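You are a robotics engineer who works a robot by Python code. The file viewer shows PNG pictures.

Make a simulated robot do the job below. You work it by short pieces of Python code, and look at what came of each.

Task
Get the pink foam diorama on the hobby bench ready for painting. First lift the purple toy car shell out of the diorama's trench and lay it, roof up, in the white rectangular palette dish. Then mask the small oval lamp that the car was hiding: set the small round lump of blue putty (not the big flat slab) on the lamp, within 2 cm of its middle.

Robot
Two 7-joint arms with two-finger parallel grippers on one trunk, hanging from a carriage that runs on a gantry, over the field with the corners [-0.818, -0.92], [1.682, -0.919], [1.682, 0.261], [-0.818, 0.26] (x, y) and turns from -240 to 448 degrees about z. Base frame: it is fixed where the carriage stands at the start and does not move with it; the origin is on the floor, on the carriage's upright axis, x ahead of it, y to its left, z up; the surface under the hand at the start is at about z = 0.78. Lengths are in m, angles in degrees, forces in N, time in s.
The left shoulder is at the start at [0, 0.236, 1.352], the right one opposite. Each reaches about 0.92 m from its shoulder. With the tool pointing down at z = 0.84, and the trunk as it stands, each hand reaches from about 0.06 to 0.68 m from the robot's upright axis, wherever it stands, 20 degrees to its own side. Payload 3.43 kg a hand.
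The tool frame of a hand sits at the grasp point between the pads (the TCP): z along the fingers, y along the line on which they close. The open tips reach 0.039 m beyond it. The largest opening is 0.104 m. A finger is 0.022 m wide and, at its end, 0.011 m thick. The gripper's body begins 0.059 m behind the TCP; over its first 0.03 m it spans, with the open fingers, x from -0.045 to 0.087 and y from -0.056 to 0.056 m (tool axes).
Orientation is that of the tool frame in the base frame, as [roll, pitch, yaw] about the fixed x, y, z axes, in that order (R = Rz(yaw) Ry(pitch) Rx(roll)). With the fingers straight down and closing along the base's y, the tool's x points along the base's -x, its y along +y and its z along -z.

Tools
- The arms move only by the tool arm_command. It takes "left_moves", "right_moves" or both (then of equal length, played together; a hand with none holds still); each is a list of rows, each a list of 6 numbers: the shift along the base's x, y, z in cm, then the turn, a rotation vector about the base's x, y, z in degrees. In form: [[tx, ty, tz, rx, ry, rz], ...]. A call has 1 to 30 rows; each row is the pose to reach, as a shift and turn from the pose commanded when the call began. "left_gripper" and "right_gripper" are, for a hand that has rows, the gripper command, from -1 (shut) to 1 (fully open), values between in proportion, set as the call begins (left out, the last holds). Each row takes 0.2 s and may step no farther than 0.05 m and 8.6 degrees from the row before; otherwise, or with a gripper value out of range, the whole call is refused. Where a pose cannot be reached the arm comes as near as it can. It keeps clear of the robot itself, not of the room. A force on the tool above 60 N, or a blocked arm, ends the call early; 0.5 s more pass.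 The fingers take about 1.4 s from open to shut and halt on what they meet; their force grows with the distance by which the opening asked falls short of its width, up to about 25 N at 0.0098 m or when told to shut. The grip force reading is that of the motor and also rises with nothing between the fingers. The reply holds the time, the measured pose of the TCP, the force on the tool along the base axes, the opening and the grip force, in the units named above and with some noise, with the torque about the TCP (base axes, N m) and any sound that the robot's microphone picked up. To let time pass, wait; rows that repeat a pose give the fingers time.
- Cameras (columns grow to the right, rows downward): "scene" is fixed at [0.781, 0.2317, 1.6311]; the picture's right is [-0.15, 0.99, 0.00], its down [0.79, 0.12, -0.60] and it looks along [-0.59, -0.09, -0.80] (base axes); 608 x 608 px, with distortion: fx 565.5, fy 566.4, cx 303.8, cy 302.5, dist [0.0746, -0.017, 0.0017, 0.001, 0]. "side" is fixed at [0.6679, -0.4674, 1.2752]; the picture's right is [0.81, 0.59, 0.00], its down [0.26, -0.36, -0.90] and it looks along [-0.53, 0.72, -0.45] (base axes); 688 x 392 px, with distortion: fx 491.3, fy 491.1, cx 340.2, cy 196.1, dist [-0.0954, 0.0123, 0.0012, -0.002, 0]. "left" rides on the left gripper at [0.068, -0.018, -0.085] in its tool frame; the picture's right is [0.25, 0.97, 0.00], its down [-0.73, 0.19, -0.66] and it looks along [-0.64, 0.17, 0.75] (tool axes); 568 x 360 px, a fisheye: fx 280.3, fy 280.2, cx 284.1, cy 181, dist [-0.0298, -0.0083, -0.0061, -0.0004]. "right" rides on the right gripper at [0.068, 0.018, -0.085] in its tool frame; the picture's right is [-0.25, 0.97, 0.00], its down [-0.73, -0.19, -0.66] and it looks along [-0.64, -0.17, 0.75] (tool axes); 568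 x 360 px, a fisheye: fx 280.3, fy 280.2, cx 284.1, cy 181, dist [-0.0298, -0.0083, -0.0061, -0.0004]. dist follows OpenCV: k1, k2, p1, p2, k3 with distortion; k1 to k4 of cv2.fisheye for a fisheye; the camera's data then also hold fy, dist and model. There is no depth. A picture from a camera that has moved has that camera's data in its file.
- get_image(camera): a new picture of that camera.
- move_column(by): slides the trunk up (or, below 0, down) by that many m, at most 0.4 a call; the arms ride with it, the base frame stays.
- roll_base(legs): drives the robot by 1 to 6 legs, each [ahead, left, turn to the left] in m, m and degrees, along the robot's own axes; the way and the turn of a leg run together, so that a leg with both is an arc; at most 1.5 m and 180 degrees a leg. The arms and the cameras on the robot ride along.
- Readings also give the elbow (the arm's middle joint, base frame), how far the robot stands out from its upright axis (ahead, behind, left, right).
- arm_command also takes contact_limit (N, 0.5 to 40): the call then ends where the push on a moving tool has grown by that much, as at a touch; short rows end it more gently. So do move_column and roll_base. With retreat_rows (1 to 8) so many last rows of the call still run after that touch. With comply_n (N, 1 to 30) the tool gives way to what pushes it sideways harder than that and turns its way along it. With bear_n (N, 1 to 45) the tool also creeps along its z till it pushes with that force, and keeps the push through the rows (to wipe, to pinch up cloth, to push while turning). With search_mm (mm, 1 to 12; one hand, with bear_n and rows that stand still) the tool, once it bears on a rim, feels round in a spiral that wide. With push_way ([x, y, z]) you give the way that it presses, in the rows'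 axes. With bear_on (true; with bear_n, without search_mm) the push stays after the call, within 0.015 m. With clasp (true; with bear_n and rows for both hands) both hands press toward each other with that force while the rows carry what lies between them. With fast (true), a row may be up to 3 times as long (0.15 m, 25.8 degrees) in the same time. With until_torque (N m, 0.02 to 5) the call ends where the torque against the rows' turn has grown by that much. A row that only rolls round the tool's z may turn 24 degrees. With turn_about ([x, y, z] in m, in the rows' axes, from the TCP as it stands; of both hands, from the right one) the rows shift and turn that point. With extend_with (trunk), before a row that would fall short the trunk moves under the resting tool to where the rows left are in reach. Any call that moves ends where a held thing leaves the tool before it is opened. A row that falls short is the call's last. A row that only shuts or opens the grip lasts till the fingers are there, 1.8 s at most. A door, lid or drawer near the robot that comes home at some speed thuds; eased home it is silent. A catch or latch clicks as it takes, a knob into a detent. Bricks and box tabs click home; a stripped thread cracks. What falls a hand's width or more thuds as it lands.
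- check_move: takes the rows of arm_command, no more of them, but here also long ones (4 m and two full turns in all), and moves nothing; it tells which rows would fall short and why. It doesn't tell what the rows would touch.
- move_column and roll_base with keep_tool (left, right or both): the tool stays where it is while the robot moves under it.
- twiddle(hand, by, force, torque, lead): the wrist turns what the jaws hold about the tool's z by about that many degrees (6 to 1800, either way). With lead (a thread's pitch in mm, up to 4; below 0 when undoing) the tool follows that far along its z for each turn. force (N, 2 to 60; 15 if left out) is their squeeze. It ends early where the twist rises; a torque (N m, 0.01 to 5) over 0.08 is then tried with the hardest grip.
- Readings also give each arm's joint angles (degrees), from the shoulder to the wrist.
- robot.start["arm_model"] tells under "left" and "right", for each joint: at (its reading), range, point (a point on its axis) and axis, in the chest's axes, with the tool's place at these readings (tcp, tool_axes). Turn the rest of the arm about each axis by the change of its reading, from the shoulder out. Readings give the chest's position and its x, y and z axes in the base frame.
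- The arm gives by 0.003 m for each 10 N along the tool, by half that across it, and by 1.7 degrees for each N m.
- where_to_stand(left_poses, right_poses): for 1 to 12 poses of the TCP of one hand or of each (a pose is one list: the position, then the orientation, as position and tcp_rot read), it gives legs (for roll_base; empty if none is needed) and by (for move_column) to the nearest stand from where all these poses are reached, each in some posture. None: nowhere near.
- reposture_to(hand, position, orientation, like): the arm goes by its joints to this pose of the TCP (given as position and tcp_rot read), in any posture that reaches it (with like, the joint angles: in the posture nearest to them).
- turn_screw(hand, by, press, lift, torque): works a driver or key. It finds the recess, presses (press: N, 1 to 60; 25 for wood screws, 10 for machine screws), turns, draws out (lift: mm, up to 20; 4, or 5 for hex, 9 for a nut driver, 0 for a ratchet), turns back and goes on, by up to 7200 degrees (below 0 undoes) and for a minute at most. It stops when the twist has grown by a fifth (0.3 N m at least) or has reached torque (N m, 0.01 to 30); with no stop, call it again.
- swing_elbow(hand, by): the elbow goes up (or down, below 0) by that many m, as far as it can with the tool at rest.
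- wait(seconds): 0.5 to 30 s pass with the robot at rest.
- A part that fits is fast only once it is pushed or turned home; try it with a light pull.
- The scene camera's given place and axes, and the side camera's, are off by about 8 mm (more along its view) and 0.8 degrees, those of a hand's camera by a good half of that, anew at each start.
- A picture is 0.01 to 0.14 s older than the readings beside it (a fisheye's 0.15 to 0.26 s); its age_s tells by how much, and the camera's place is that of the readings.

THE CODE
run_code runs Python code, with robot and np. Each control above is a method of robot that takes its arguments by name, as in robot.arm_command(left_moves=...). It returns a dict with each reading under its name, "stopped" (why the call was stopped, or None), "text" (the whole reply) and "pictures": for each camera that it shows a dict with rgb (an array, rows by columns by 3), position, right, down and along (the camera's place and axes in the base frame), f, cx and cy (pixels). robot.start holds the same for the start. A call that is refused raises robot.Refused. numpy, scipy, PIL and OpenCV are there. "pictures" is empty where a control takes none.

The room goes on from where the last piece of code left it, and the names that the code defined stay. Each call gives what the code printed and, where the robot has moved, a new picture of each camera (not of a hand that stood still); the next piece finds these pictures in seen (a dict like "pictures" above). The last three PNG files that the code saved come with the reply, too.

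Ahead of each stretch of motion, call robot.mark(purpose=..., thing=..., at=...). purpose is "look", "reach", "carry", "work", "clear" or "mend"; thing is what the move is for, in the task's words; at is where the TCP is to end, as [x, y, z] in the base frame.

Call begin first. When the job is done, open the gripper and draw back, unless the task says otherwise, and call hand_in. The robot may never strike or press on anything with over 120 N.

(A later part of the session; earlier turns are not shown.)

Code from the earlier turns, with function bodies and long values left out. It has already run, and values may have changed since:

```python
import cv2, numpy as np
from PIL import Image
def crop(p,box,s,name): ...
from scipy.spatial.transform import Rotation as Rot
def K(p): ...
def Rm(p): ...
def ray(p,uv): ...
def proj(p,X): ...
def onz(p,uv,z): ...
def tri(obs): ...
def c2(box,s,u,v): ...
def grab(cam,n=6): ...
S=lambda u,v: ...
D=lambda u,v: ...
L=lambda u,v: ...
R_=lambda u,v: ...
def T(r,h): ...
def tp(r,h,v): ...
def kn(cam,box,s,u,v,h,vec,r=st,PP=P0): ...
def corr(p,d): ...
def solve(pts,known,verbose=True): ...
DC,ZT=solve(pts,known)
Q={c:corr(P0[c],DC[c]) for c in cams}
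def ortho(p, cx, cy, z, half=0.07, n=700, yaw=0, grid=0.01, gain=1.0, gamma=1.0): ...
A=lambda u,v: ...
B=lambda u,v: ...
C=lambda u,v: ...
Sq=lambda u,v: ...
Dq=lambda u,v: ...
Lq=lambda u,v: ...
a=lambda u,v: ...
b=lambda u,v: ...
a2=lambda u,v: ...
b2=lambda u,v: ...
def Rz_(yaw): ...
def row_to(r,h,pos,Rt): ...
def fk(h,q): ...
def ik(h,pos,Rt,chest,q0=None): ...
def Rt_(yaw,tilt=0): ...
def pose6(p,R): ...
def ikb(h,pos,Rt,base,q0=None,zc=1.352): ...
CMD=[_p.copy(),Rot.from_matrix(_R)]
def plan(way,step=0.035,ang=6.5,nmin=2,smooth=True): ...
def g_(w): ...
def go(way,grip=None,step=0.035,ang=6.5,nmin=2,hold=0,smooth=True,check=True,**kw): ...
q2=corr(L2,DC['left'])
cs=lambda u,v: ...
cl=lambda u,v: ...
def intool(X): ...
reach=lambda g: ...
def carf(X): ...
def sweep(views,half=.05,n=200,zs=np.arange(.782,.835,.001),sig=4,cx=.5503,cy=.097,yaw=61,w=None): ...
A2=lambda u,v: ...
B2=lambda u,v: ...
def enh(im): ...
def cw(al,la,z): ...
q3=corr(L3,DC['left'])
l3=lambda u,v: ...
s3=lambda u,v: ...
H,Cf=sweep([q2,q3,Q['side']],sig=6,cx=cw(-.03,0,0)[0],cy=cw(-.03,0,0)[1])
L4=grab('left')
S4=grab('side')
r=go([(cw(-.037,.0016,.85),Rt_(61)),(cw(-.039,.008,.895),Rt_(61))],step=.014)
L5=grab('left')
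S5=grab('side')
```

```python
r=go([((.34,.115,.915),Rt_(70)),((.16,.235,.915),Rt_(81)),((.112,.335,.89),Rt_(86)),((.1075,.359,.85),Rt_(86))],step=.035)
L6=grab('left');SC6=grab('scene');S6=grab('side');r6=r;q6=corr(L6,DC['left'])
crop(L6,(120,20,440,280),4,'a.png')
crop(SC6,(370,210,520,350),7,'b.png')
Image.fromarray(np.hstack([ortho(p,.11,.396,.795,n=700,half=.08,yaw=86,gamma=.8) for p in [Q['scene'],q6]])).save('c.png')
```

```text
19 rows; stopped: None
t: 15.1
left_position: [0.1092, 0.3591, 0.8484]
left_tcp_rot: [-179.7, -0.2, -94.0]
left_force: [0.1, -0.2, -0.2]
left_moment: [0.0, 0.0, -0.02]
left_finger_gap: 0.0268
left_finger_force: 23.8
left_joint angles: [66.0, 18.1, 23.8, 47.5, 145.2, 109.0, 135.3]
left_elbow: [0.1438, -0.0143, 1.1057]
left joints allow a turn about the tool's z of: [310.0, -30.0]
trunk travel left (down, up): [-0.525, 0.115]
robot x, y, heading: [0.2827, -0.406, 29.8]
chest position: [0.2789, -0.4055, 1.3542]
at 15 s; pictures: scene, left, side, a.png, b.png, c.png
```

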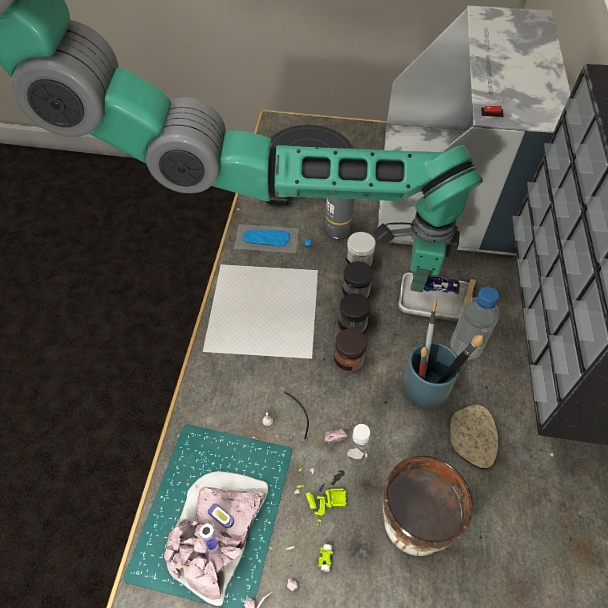

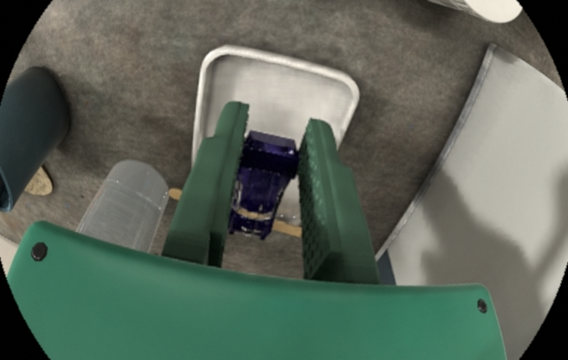

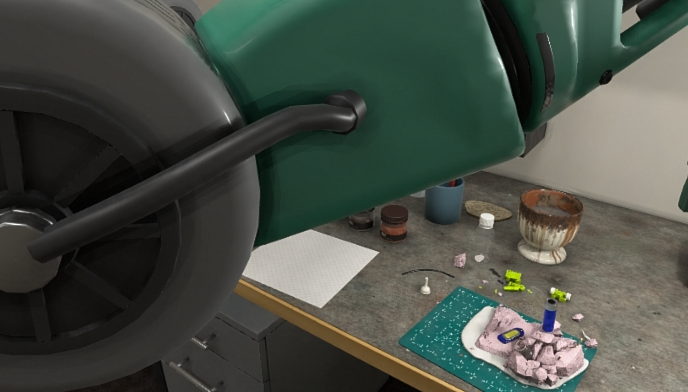

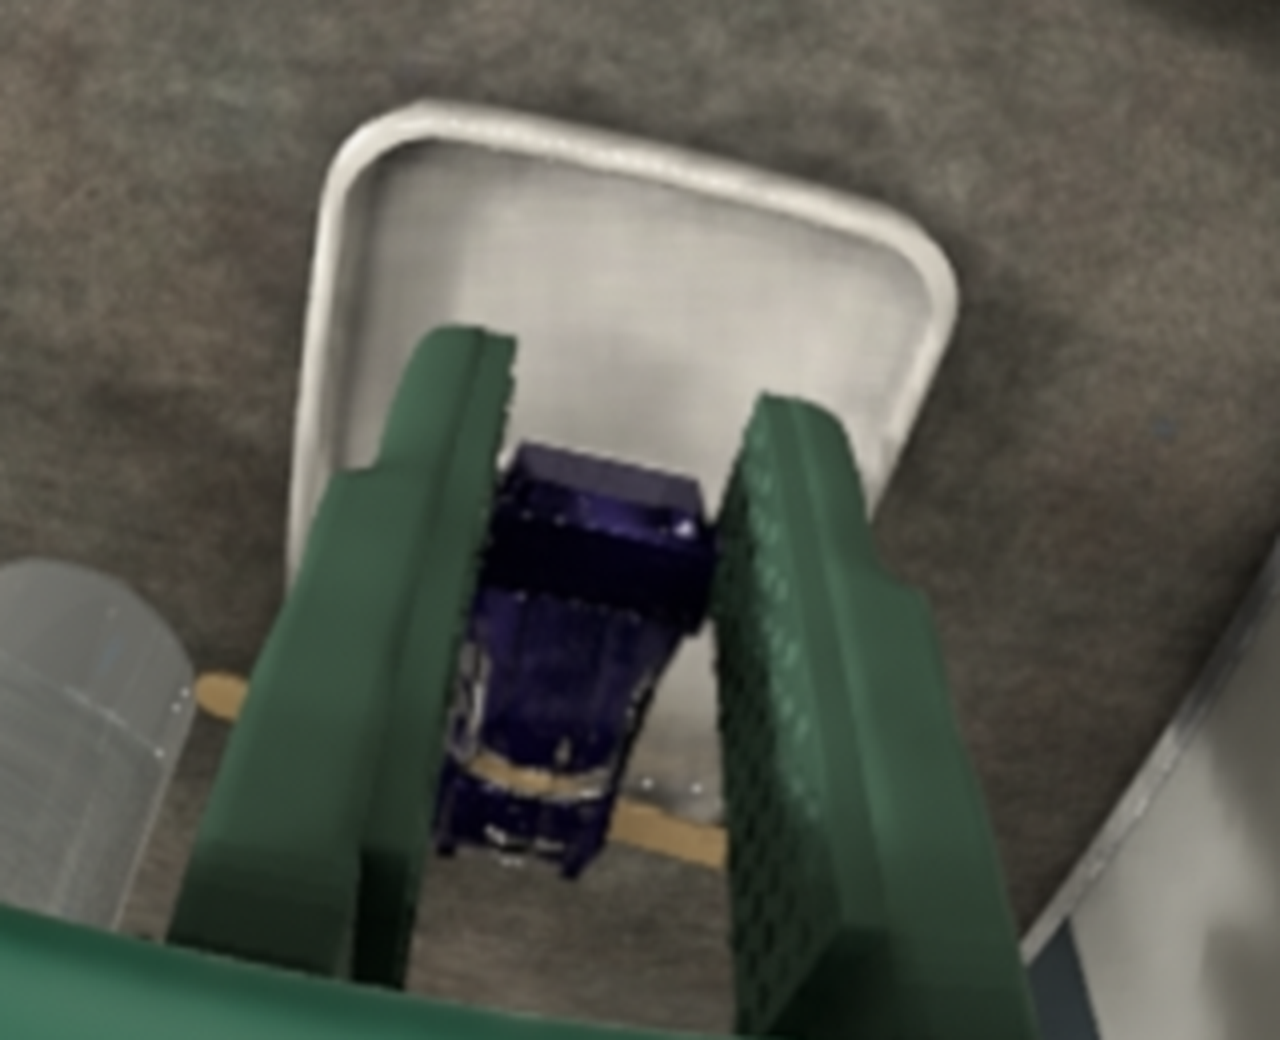

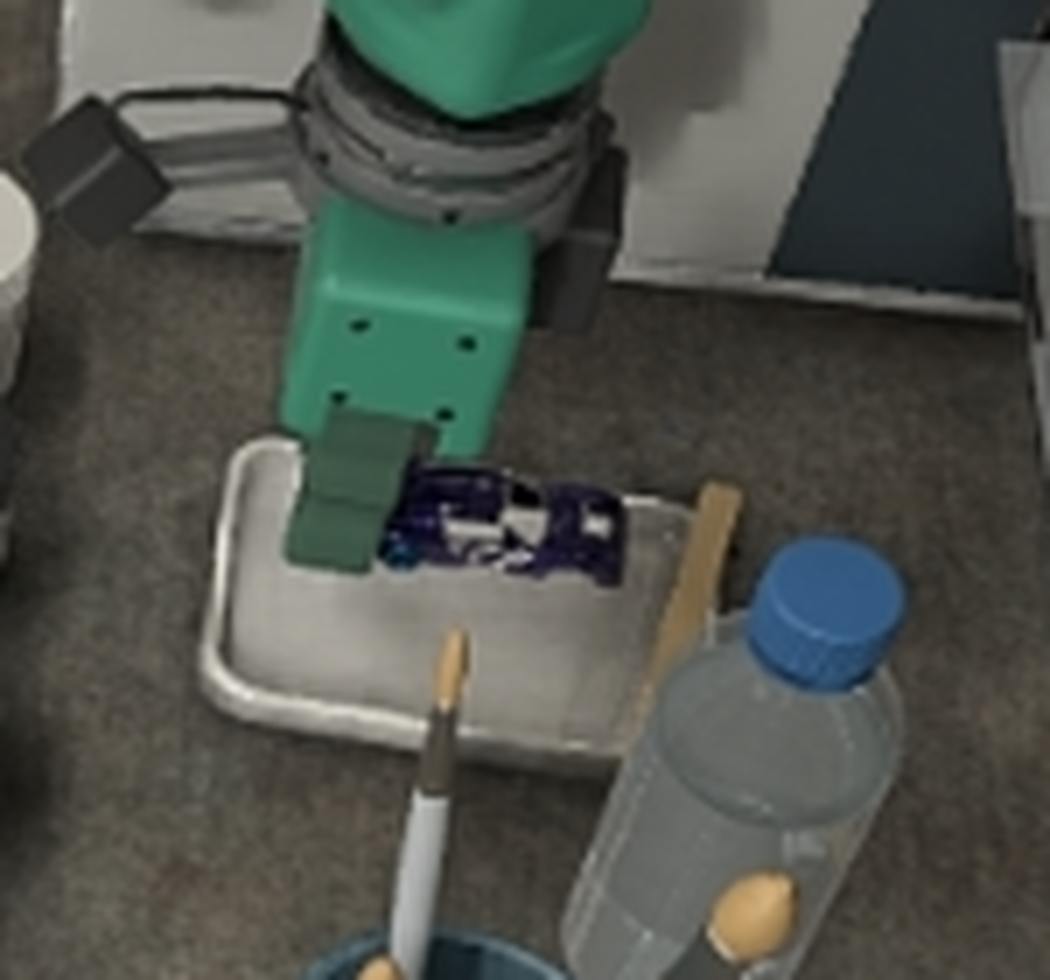

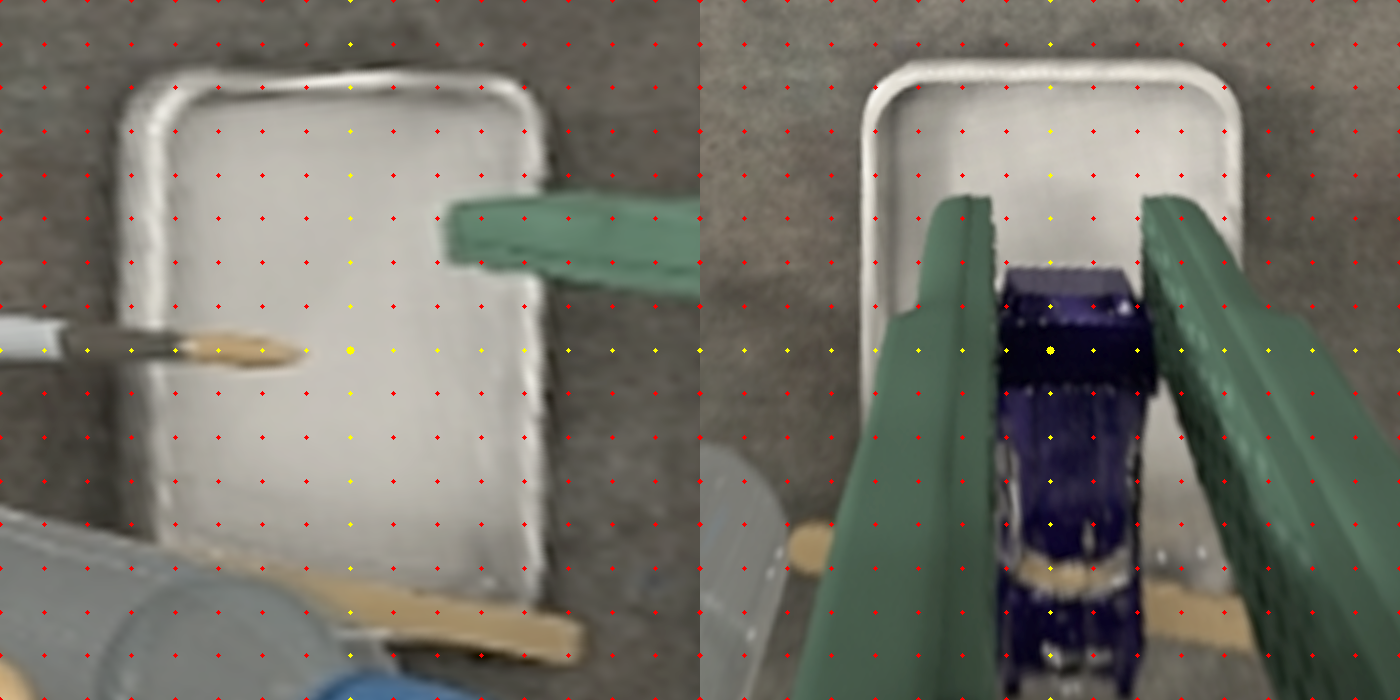

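```python
r=go([((.1068,.359,.8105),Rt_(86))],step=.005,contact_limit=2.0)
L7=grab('left');SC7=grab('scene');r7=r
crop(L7,(120,20,440,280),4,'a.png')
crop(SC7,(370,230,520,350),7,'b.png')
```

```text
10 rows; stopped: stopped in row 10 (left hand): the force on the tool changed by as much as was asked; the commanded pose now lies on the row's line, as far along as the tool got
t: 17.6
left_position: [0.1068, 0.3586, 0.814]
left_tcp_rot: [-179.7, -0.2, -94.0]
left_force: [0.7, -1.0, 0.0]
left_moment: [-0.05, -0.02, 0.0]
left_finger_gap: 0.0268
left_finger_force: 23.2
left_joint angles: [66.1, 21.2, 19.0, 44.0, 148.6, 101.8, 138.6]
left_elbow: [0.1425, -0.0109, 1.1031]
left joints allow a turn about the tool's z of: [310.0, -30.0]
trunk travel left (down, up): [-0.528, 0.112]
robot x, y, heading: [0.2827, -0.406, 29.8]
chest position: [0.2788, -0.4055, 1.3541]
stopped in row 10 (left hand): the force on the tool changed by as much as was asked; the commanded pose now lies on the row's line, as far along as the tool got
at 18 s; pictures: scene, left, side, a.png, b.png
```

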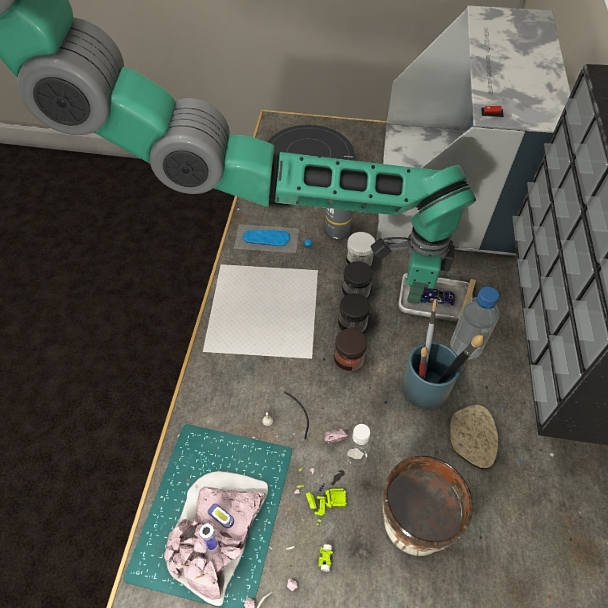

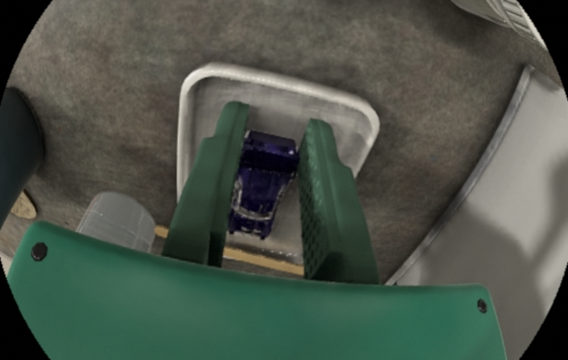

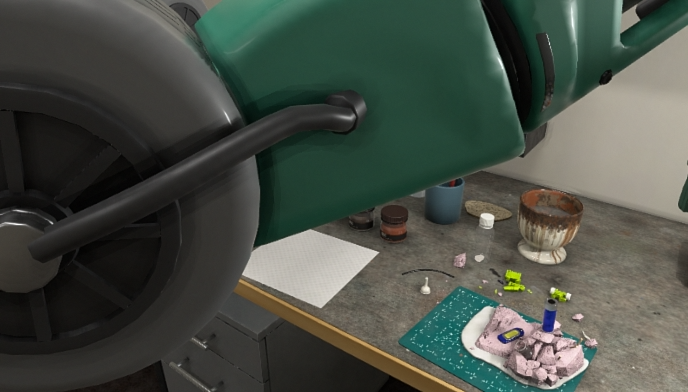

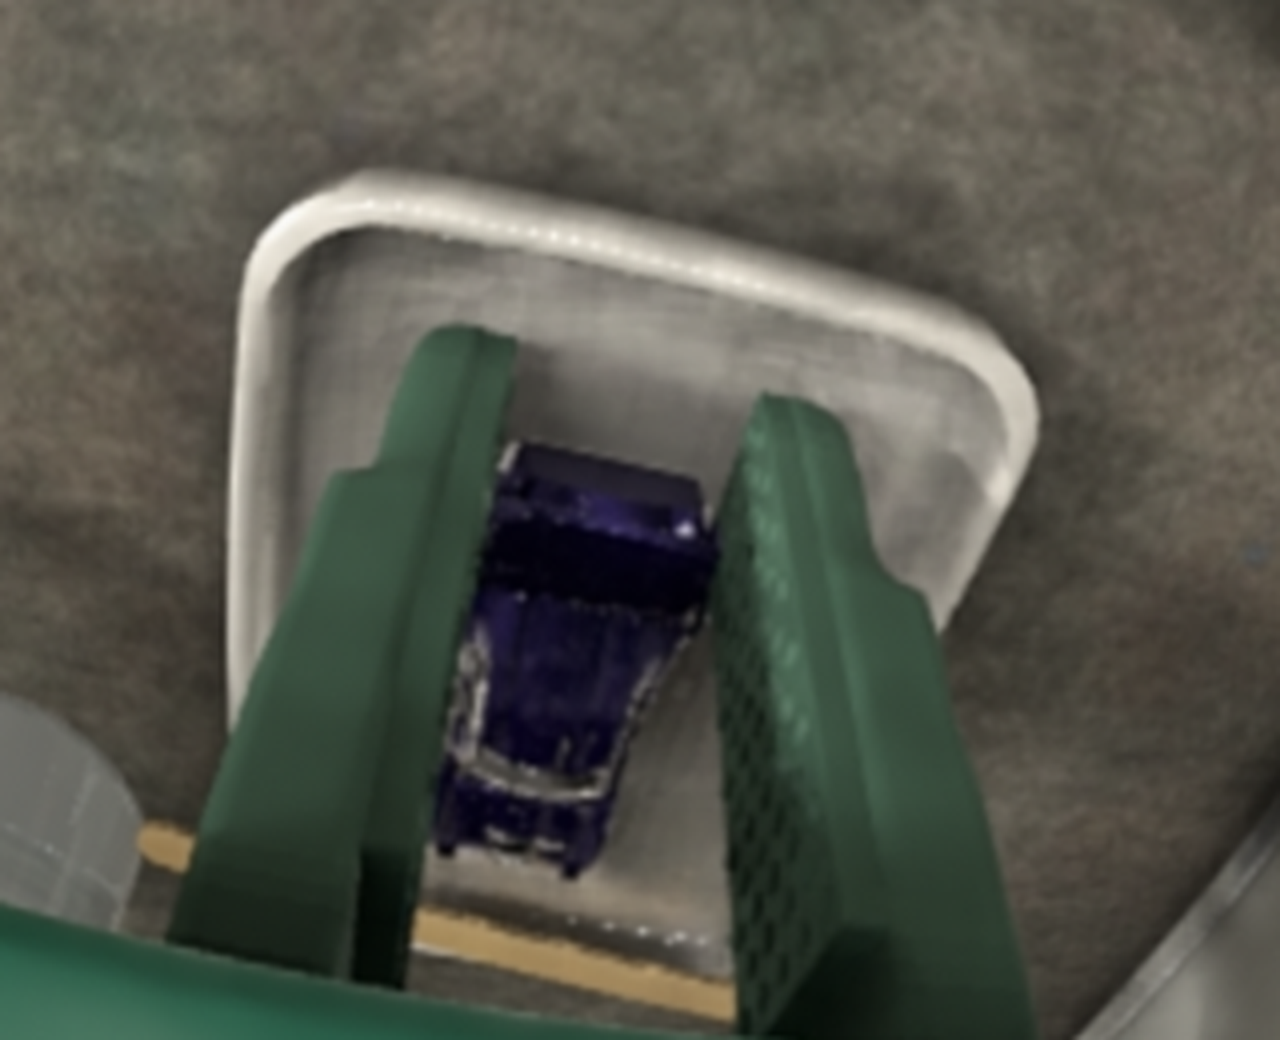

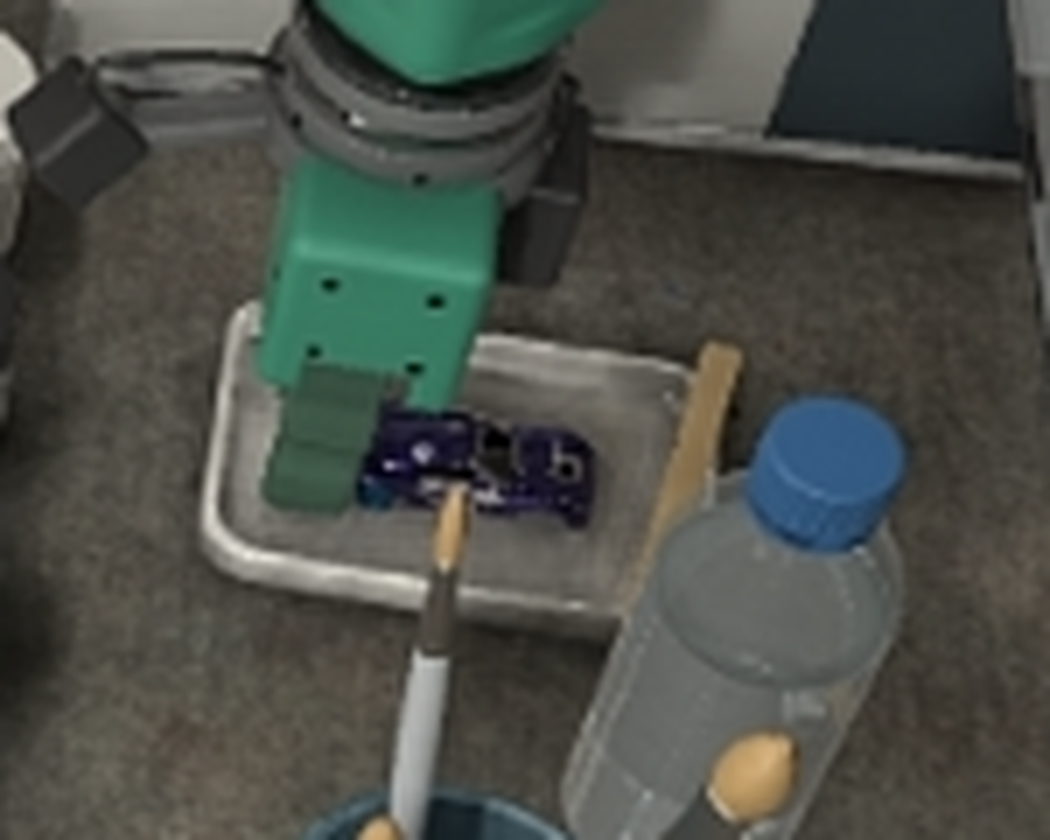

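```python
robot.mark(purpose="clear",thing="purple toy car shell",at=[0.106,0.352,0.865])
r=robot.arm_command(left_moves=[[0]*6],left_gripper=g_(0.037))
print(r['left_finger_gap'],r['left_force'],r['left_position'],r['stopped'])
r=go([((.1066,.357,.835),Rt_(86)),((.106,.350,.868),Rt_(86))],step=.018)
L8=grab('left');SC8=grab('scene');r8=r
crop(L8,(120,0,440,260),4,'a.png')
crop(SC8,(370,230,520,350),7,'b.png')
```

```text
0.0364 [0.7, -0.9, 0.3] [0.1078, 0.3584, 0.8134] None
4 rows; stopped: None
t: 19.7
left_position: [0.107, 0.3494, 0.8677]
left_tcp_rot: [179.5, 0.2, -94.2]
left_force: [0.0, 0.0, 1.5]
left_moment: [0.01, 0.02, -0.02]
left_finger_gap: 0.0364
left_finger_force: 0.0
left_joint angles: [66.0, 13.9, 27.1, 52.0, 142.3, 113.5, 132.8]
left_elbow: [0.1438, -0.0296, 1.1007]
left joints allow a turn about the tool's z of: [310.0, -40.0]
trunk travel left (down, up): [-0.528, 0.112]
robot x, y, heading: [0.2827, -0.406, 29.8]
chest position: [0.2788, -0.4055, 1.3541]
at 20 s; pictures: scene, left, side, a.png, b.png
```

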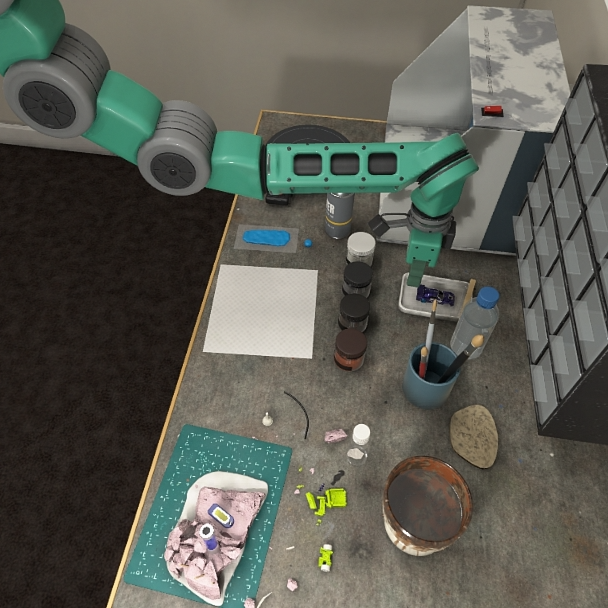

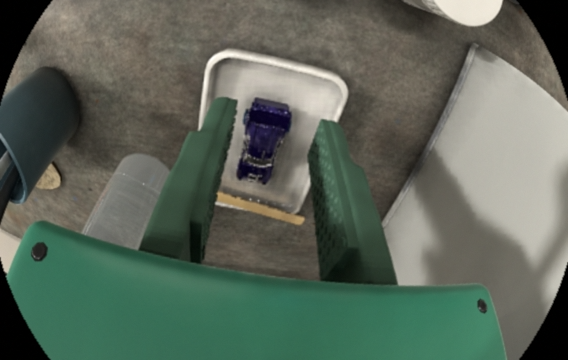

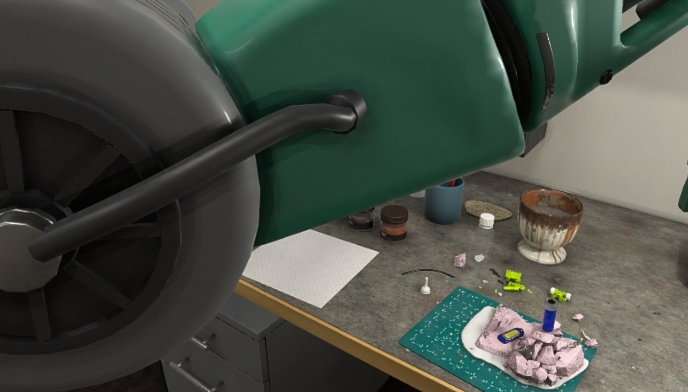

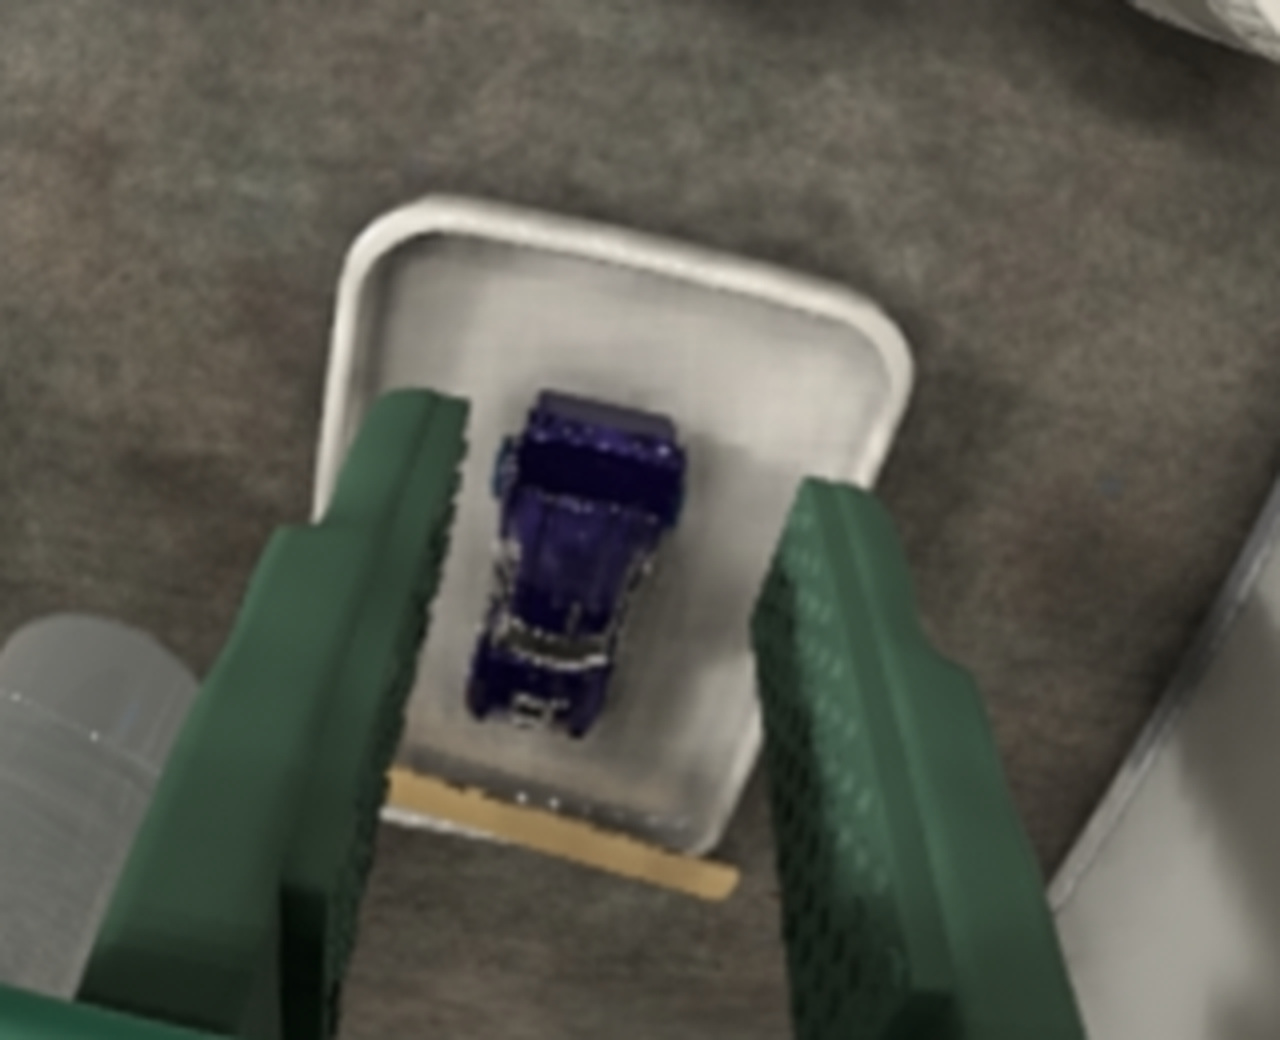

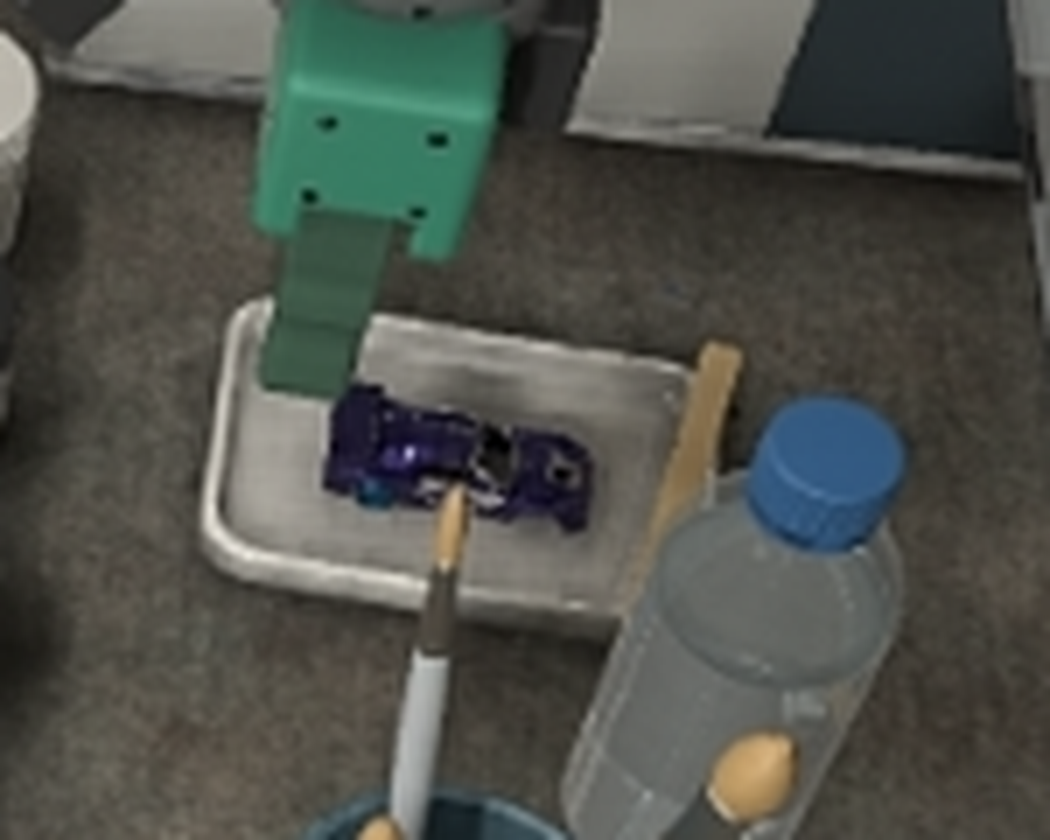

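```python
ball=np.array([0.0055,0.1461,0.7860]);Rg=Rt_(86,-10)
print('tool z',Rg.apply([0,0,1]))
for uv in [(1083,278),(1075,368),(1065,466),(1054,570)]: print('jar',onz(*Sq(*uv),0.8366))
jars=[onz(*Sq(*uv),0.8366) for uv in [(1083,278),(1075,368),(1065,466),(1054,570)]]
def boxpts(lo,hi,n=9): return np.array(np.meshgrid(*[np.linspace(a,b,n) for a,b in zip(lo,hi)])).reshape(3,-1).T
def grip_pts(g): return np.vstack([boxpts((-.026,-.057,-.115),(.026,.057,-.059)),boxpts((-.046,-.02,-.11),(0,.02,-.059),5),boxpts((.04,-.04,-.11),(.09,.005,-.059),5),boxpts((-.045,-.045,-.2),(.045,.045,-.115),5),boxpts((-.011,-g/2-.018,-.059),(.011,g/2+.018,reach(g)),5)])
cyl={'can':(-.0434,.2013,.027,.91),'nozzle':(-.0434,.2013,.008,.926),'brush':(.254,.363,.01,.965),'vial':(.4315,.2768,.018,.87),'tube':(.593,.0935,.0095,.877),'neck':(*cw(-.03,-.0437,0)[:2],.009,.824)}
for i,j in enumerate(jars): cyl['jar%d'%i]=(j[0],j[1],.027,.838)
def clear(way,g,**k):
    rows=np.array(plan(way,step=.008,ang=2));G=grip_pts(g);out={}
    for w in rows:
        X=(Rot.from_rotvec(w[3:],degrees=True)*CMD[1]).apply(G)+CMD[0]+w[:3]/100
        for n,(x,y,rr,top) in cyl.items():
            d=np.hypot(np.maximum(np.hypot(X[:,0]-x,X[:,1]-y)-rr,0),np.maximum(X[:,2]-top,0)).min();out[n]=min(out.get(n,9),round(d,3))
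    return out
tg=ball-Rg.apply([0.001,0,0.0195]);hov=tg-Rg.apply([0,0,0.035])+np.array([0.003,-.003,0])
way=[((.102,.29,.895),Rt_(86,-2)),((.085,.19,.89),Rt_(86,-7)),((.035,.137,.865),Rt_(86,-10)),(hov,Rg)]
print(tg,hov,clear(way,.036),clear(way+[(tg,Rg)],.036))
print(robot.check_move(left_moves=plan(way+[(tg,Rg)]))['text'])
```

```text
tool z [ 0.0121  0.1732 -0.9848]
jar [0.0383 0.2502 0.8366]
jar [0.1125 0.2509 0.8366]
jar [0.1868 0.2508 0.8366]
jar [0.2588 0.2505 0.8366]
[0.0053 0.1437 0.8054] [0.0079 0.1346 0.8398] {'can': np.float64(0.018), 'nozzle': np.float64(0.037), 'brush': np.float64(0.08), 'vial': np.float64(0.262), 'tube': np.float64(0.451), 'neck': np.float64(0.454), 'jar0': np.float64(0.028), 'jar1': np.float64(0.028), 'jar2': np.float64(0.039), 'jar3': np.float64(0.101)} {'can': np.float64(0.011), 'nozzle': np.float64(0.023), 'brush': np.float64(0.08), 'vial': np.float64(0.262), 'tube': np.float64(0.451), 'neck': np.float64(0.454), 'jar0': np.float64(0.028), 'jar1': np.float64(0.028), 'jar2': np.float64(0.039), 'jar3': np.float64(0.101)}
every row is in reach
at 20 s; pictures: scene, side
```

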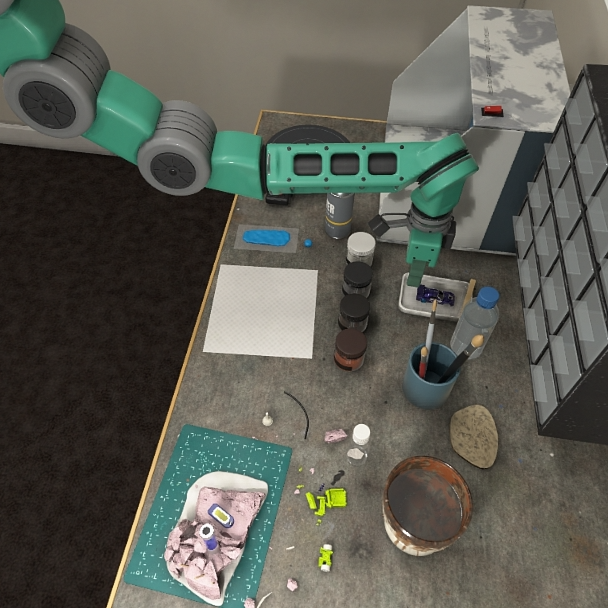

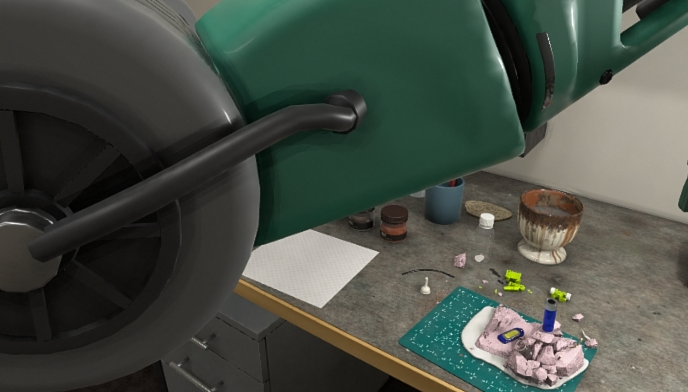

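```python
robot.mark(purpose="reach",thing="small round lump of blue putty",at=list(tg))
r=go(way,grip=g_(0.026),step=.028)
L9=grab('left');SC9=grab('scene');r9=r;q9=corr(L9,DC['left'])
crop(L9,(200,40,360,180),8,'a.png')
crop(SC9,(240,150,390,280),8,'b.png')
print(proj(q9,ball))
```

```text
12 rows; stopped: None
t: 22.4
left_position: [0.008, 0.1335, 0.8396]
left_tcp_rot: [179.7, 10.1, -94.2]
left_force: [-1.2, -0.2, -0.4]
left_moment: [-0.02, 0.0, 0.0]
left_finger_gap: 0.0255
left_finger_force: 0.0
left_joint angles: [88.1, -31.6, 33.2, 93.4, 152.2, 104.5, 115.3]
left_elbow: [0.184, -0.2412, 1.0558]
left joints allow a turn about the tool's z of: [290.0, -50.0]
trunk travel left (down, up): [-0.528, 0.112]
robot x, y, heading: [0.2827, -0.406, 29.8]
chest position: [0.2788, -0.4055, 1.3542]
[[277.9197 106.6938]]
at 22 s; pictures: scene, left, side, a.png, b.png
```

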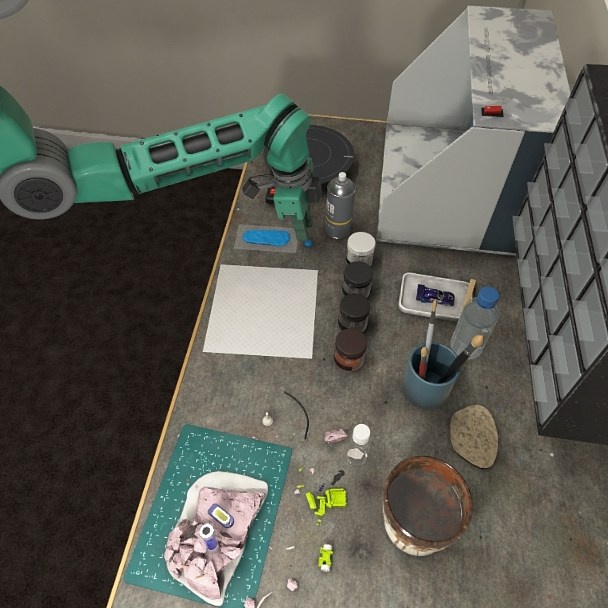

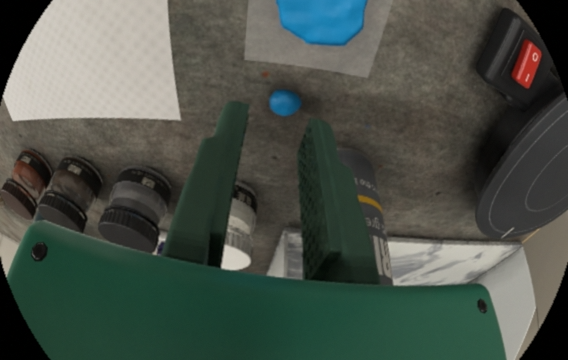

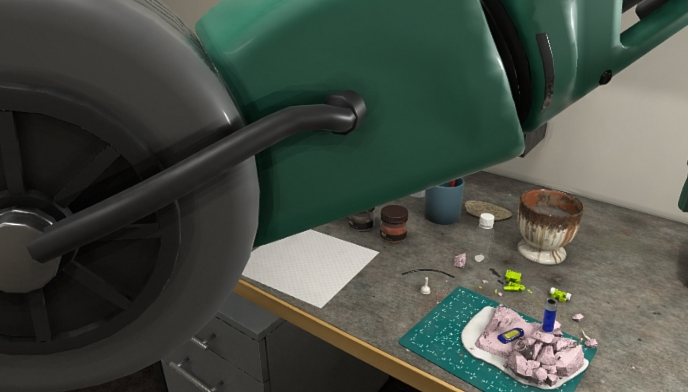

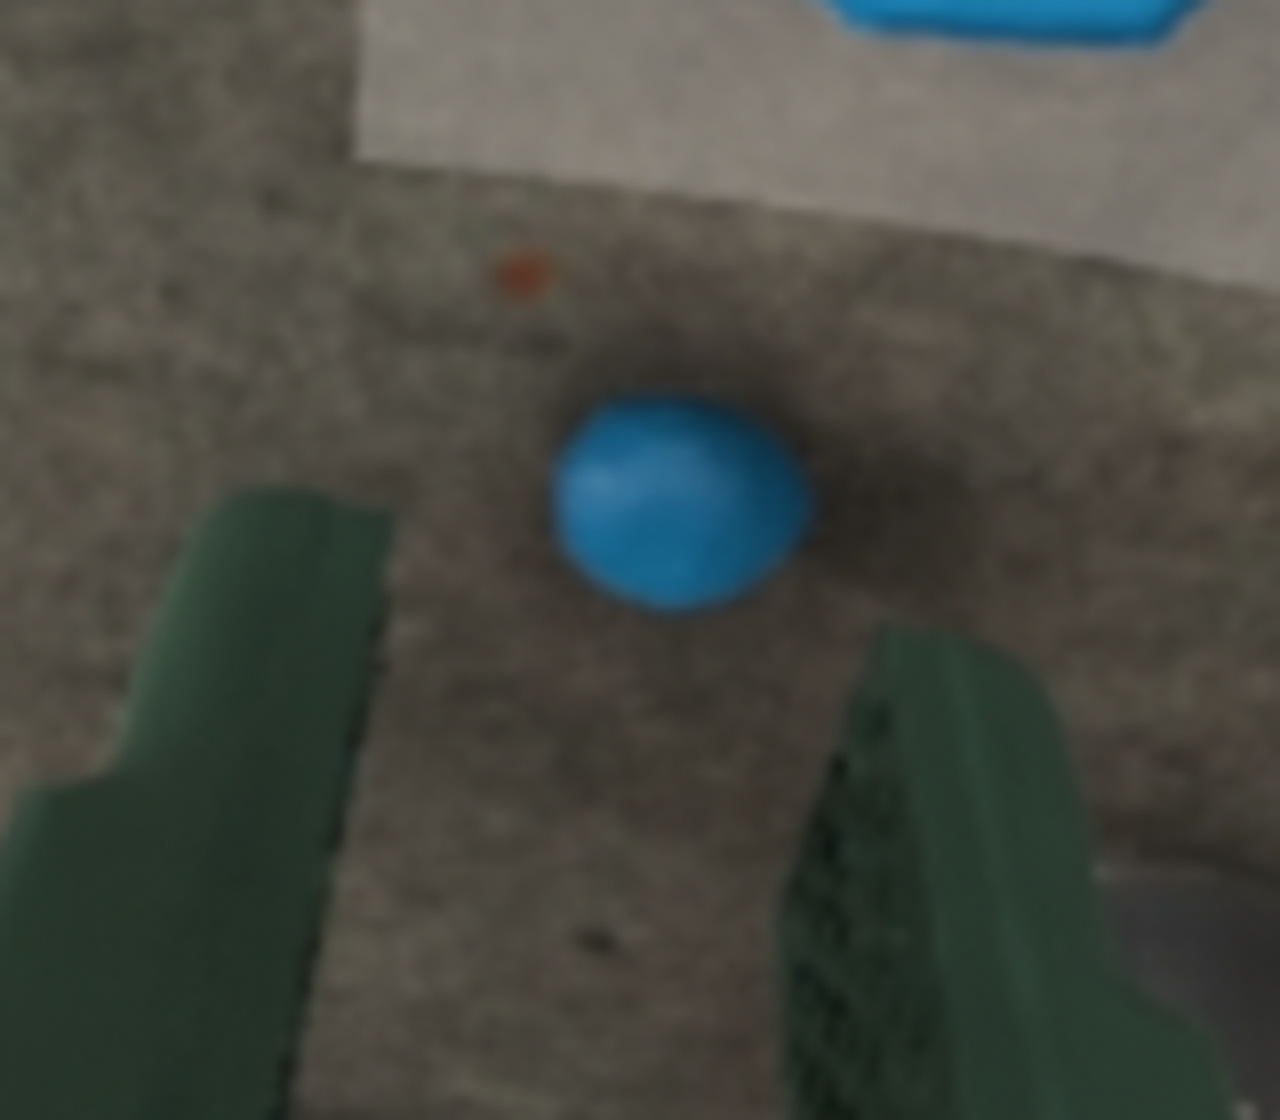

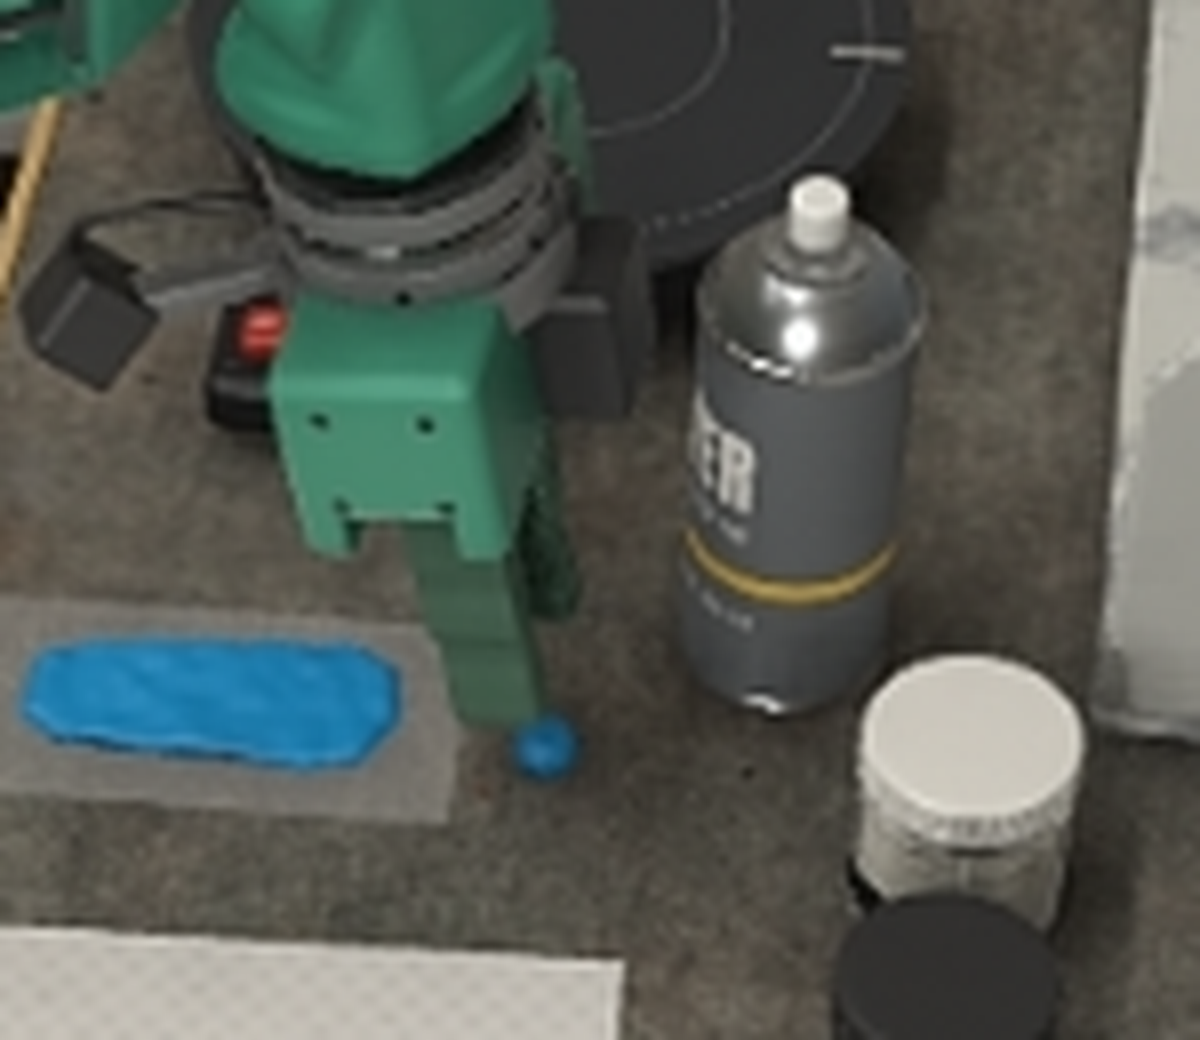

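```python
l9=lambda u,v:(q9,c2((200,40),8,u,v)); s9=lambda u,v:(Q['scene'],c2((240,150),8,u,v))
for nm,ob in [('ball',[l9(680,502),s9(547,748)]),('red',[l9(523,274),s9(485,793)]),('dark',[l9(597,938),s9(747,772)]),('sheet',[l9(355,157),s9(447,824)]),('paper',[(q9,(181,120)),s9(624,962)]),('tip-',[l9(395,513),s9(478,712)])]:
    X,e=tri(ob);print(nm,X,e,'scene only',onz(*ob[1],.786 if nm=='ball' else .78),'hand only',onz(*ob[0],.786 if nm=='ball' else .78))
p,R=T(r9,'left')
for nm,ob in [('-y',l9(395,513)),('+y',l9(880,628))]:
    o,d=ray(*ob);o=R.T@(o-p);d=R.T@d
    print(nm,'x=.011',o+d*(.011-o[0])/d[0])
bl=onz(*l9(680,502),.786);dist=np.linalg.norm(bl-q9['position'])
a1,a2,a3,a4=[ray(*l9(*uv))[1] for uv in [(553,490),(812,500),(660,396),(675,609)]]
print('size',np.arccos(a1@a2)*dist,np.arccos(a3@a4)*dist,'in tool',R.T@(bl-p))
print('predicted tip',tp(r9,'left',(.011,-.01275,reach(.0255))))
```

```text
ball [0.0019 0.1464 0.7801] [array([-0.1, -0.2]), array([ 0., -0.])] scene only [0.0076 0.147  0.786 ] hand only [0.0024 0.1424 0.786 ]
red [0.0156 0.1323 0.7756] [array([0.1, 0.3]), array([-0.1,  0. ])] scene only [0.0194 0.133  0.78  ] hand only [0.0156 0.1297 0.78  ]
dark [0.0002 0.1968 0.7767] [array([0.2, 0.4]), array([-0.1,  0.1])] scene only [0.0029 0.1971 0.78  ] hand only [0.0007 0.193  0.78  ]
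sheet [0.0281 0.1245 0.7765] [array([0.1, 0.3]), array([-0.1,  0.1])] scene only [0.031  0.1251 0.78  ] hand only [0.0278 0.1225 0.78  ]
paper [0.0663 0.1737 0.7766] [array([0., 0.]), array([-0.,  0.])] scene only [0.0692 0.174  0.78  ] hand only [0.065  0.1708 0.78  ]
tip- [0.02   0.1307 0.809 ] [array([0.5, 1. ]), array([-0.2,  0.2])] scene only [-0.0077  0.1274  0.78  ] hand only [0.0221 0.1514 0.78  ]
-y x=.011 [ 0.011  -0.0126  0.0231]
+y x=.011 [0.011  0.0145 0.0222]
size 0.017769374649048833 0.01491559413199024 in tool [0.0011 0.0059 0.0543]
predicted tip [0.0201 0.1261 0.8133]
at 22 s; pictures: none, as the robot has not moved
```

```python
tg=bl-Rg.apply([0.002,0.001,0.0195]);tg[2]=0.8066
off=np.array(r9['left_position'])-CMD[0];print(tg,off)
robot.mark(purpose="reach",thing="small round lump of blue putty",at=list(tg))
r=go([(tg-Rg.apply([0,0,.016]),Rg),(tg,Rg)],step=.005,contact_limit=2.5)
L10=grab('left');SC10=grab('scene');r10=r;q10=corr(L10,DC['left'])
crop(L10,(200,60,360,200),8,'a.png')
crop(SC10,(240,150,390,280),8,'b.png')
```

```text
[0.0033 0.1409 0.8066] [ 0.0001 -0.0011 -0.0002]
8 rows; stopped: None
t: 24.4
left_position: [0.0042, 0.1413, 0.8066]
left_tcp_rot: [179.7, 10.0, -94.2]
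left_force: [-0.6, 0.3, -0.2]
left_moment: [0.02, -0.04, -0.05]
left_finger_gap: 0.0255
left_finger_force: 0.0
left_joint angles: [88.1, -28.1, 30.0, 88.7, 154.8, 98.6, 117.7]
left_elbow: [0.1764, -0.2275, 1.0519]
left joints allow a turn about the tool's z of: [290.0, -50.0]
trunk travel left (down, up): [-0.528, 0.112]
robot x, y, heading: [0.2827, -0.406, 29.8]
chest position: [0.2788, -0.4055, 1.3542]
at 24 s; pictures: scene, left, side, a.png, b.png
```

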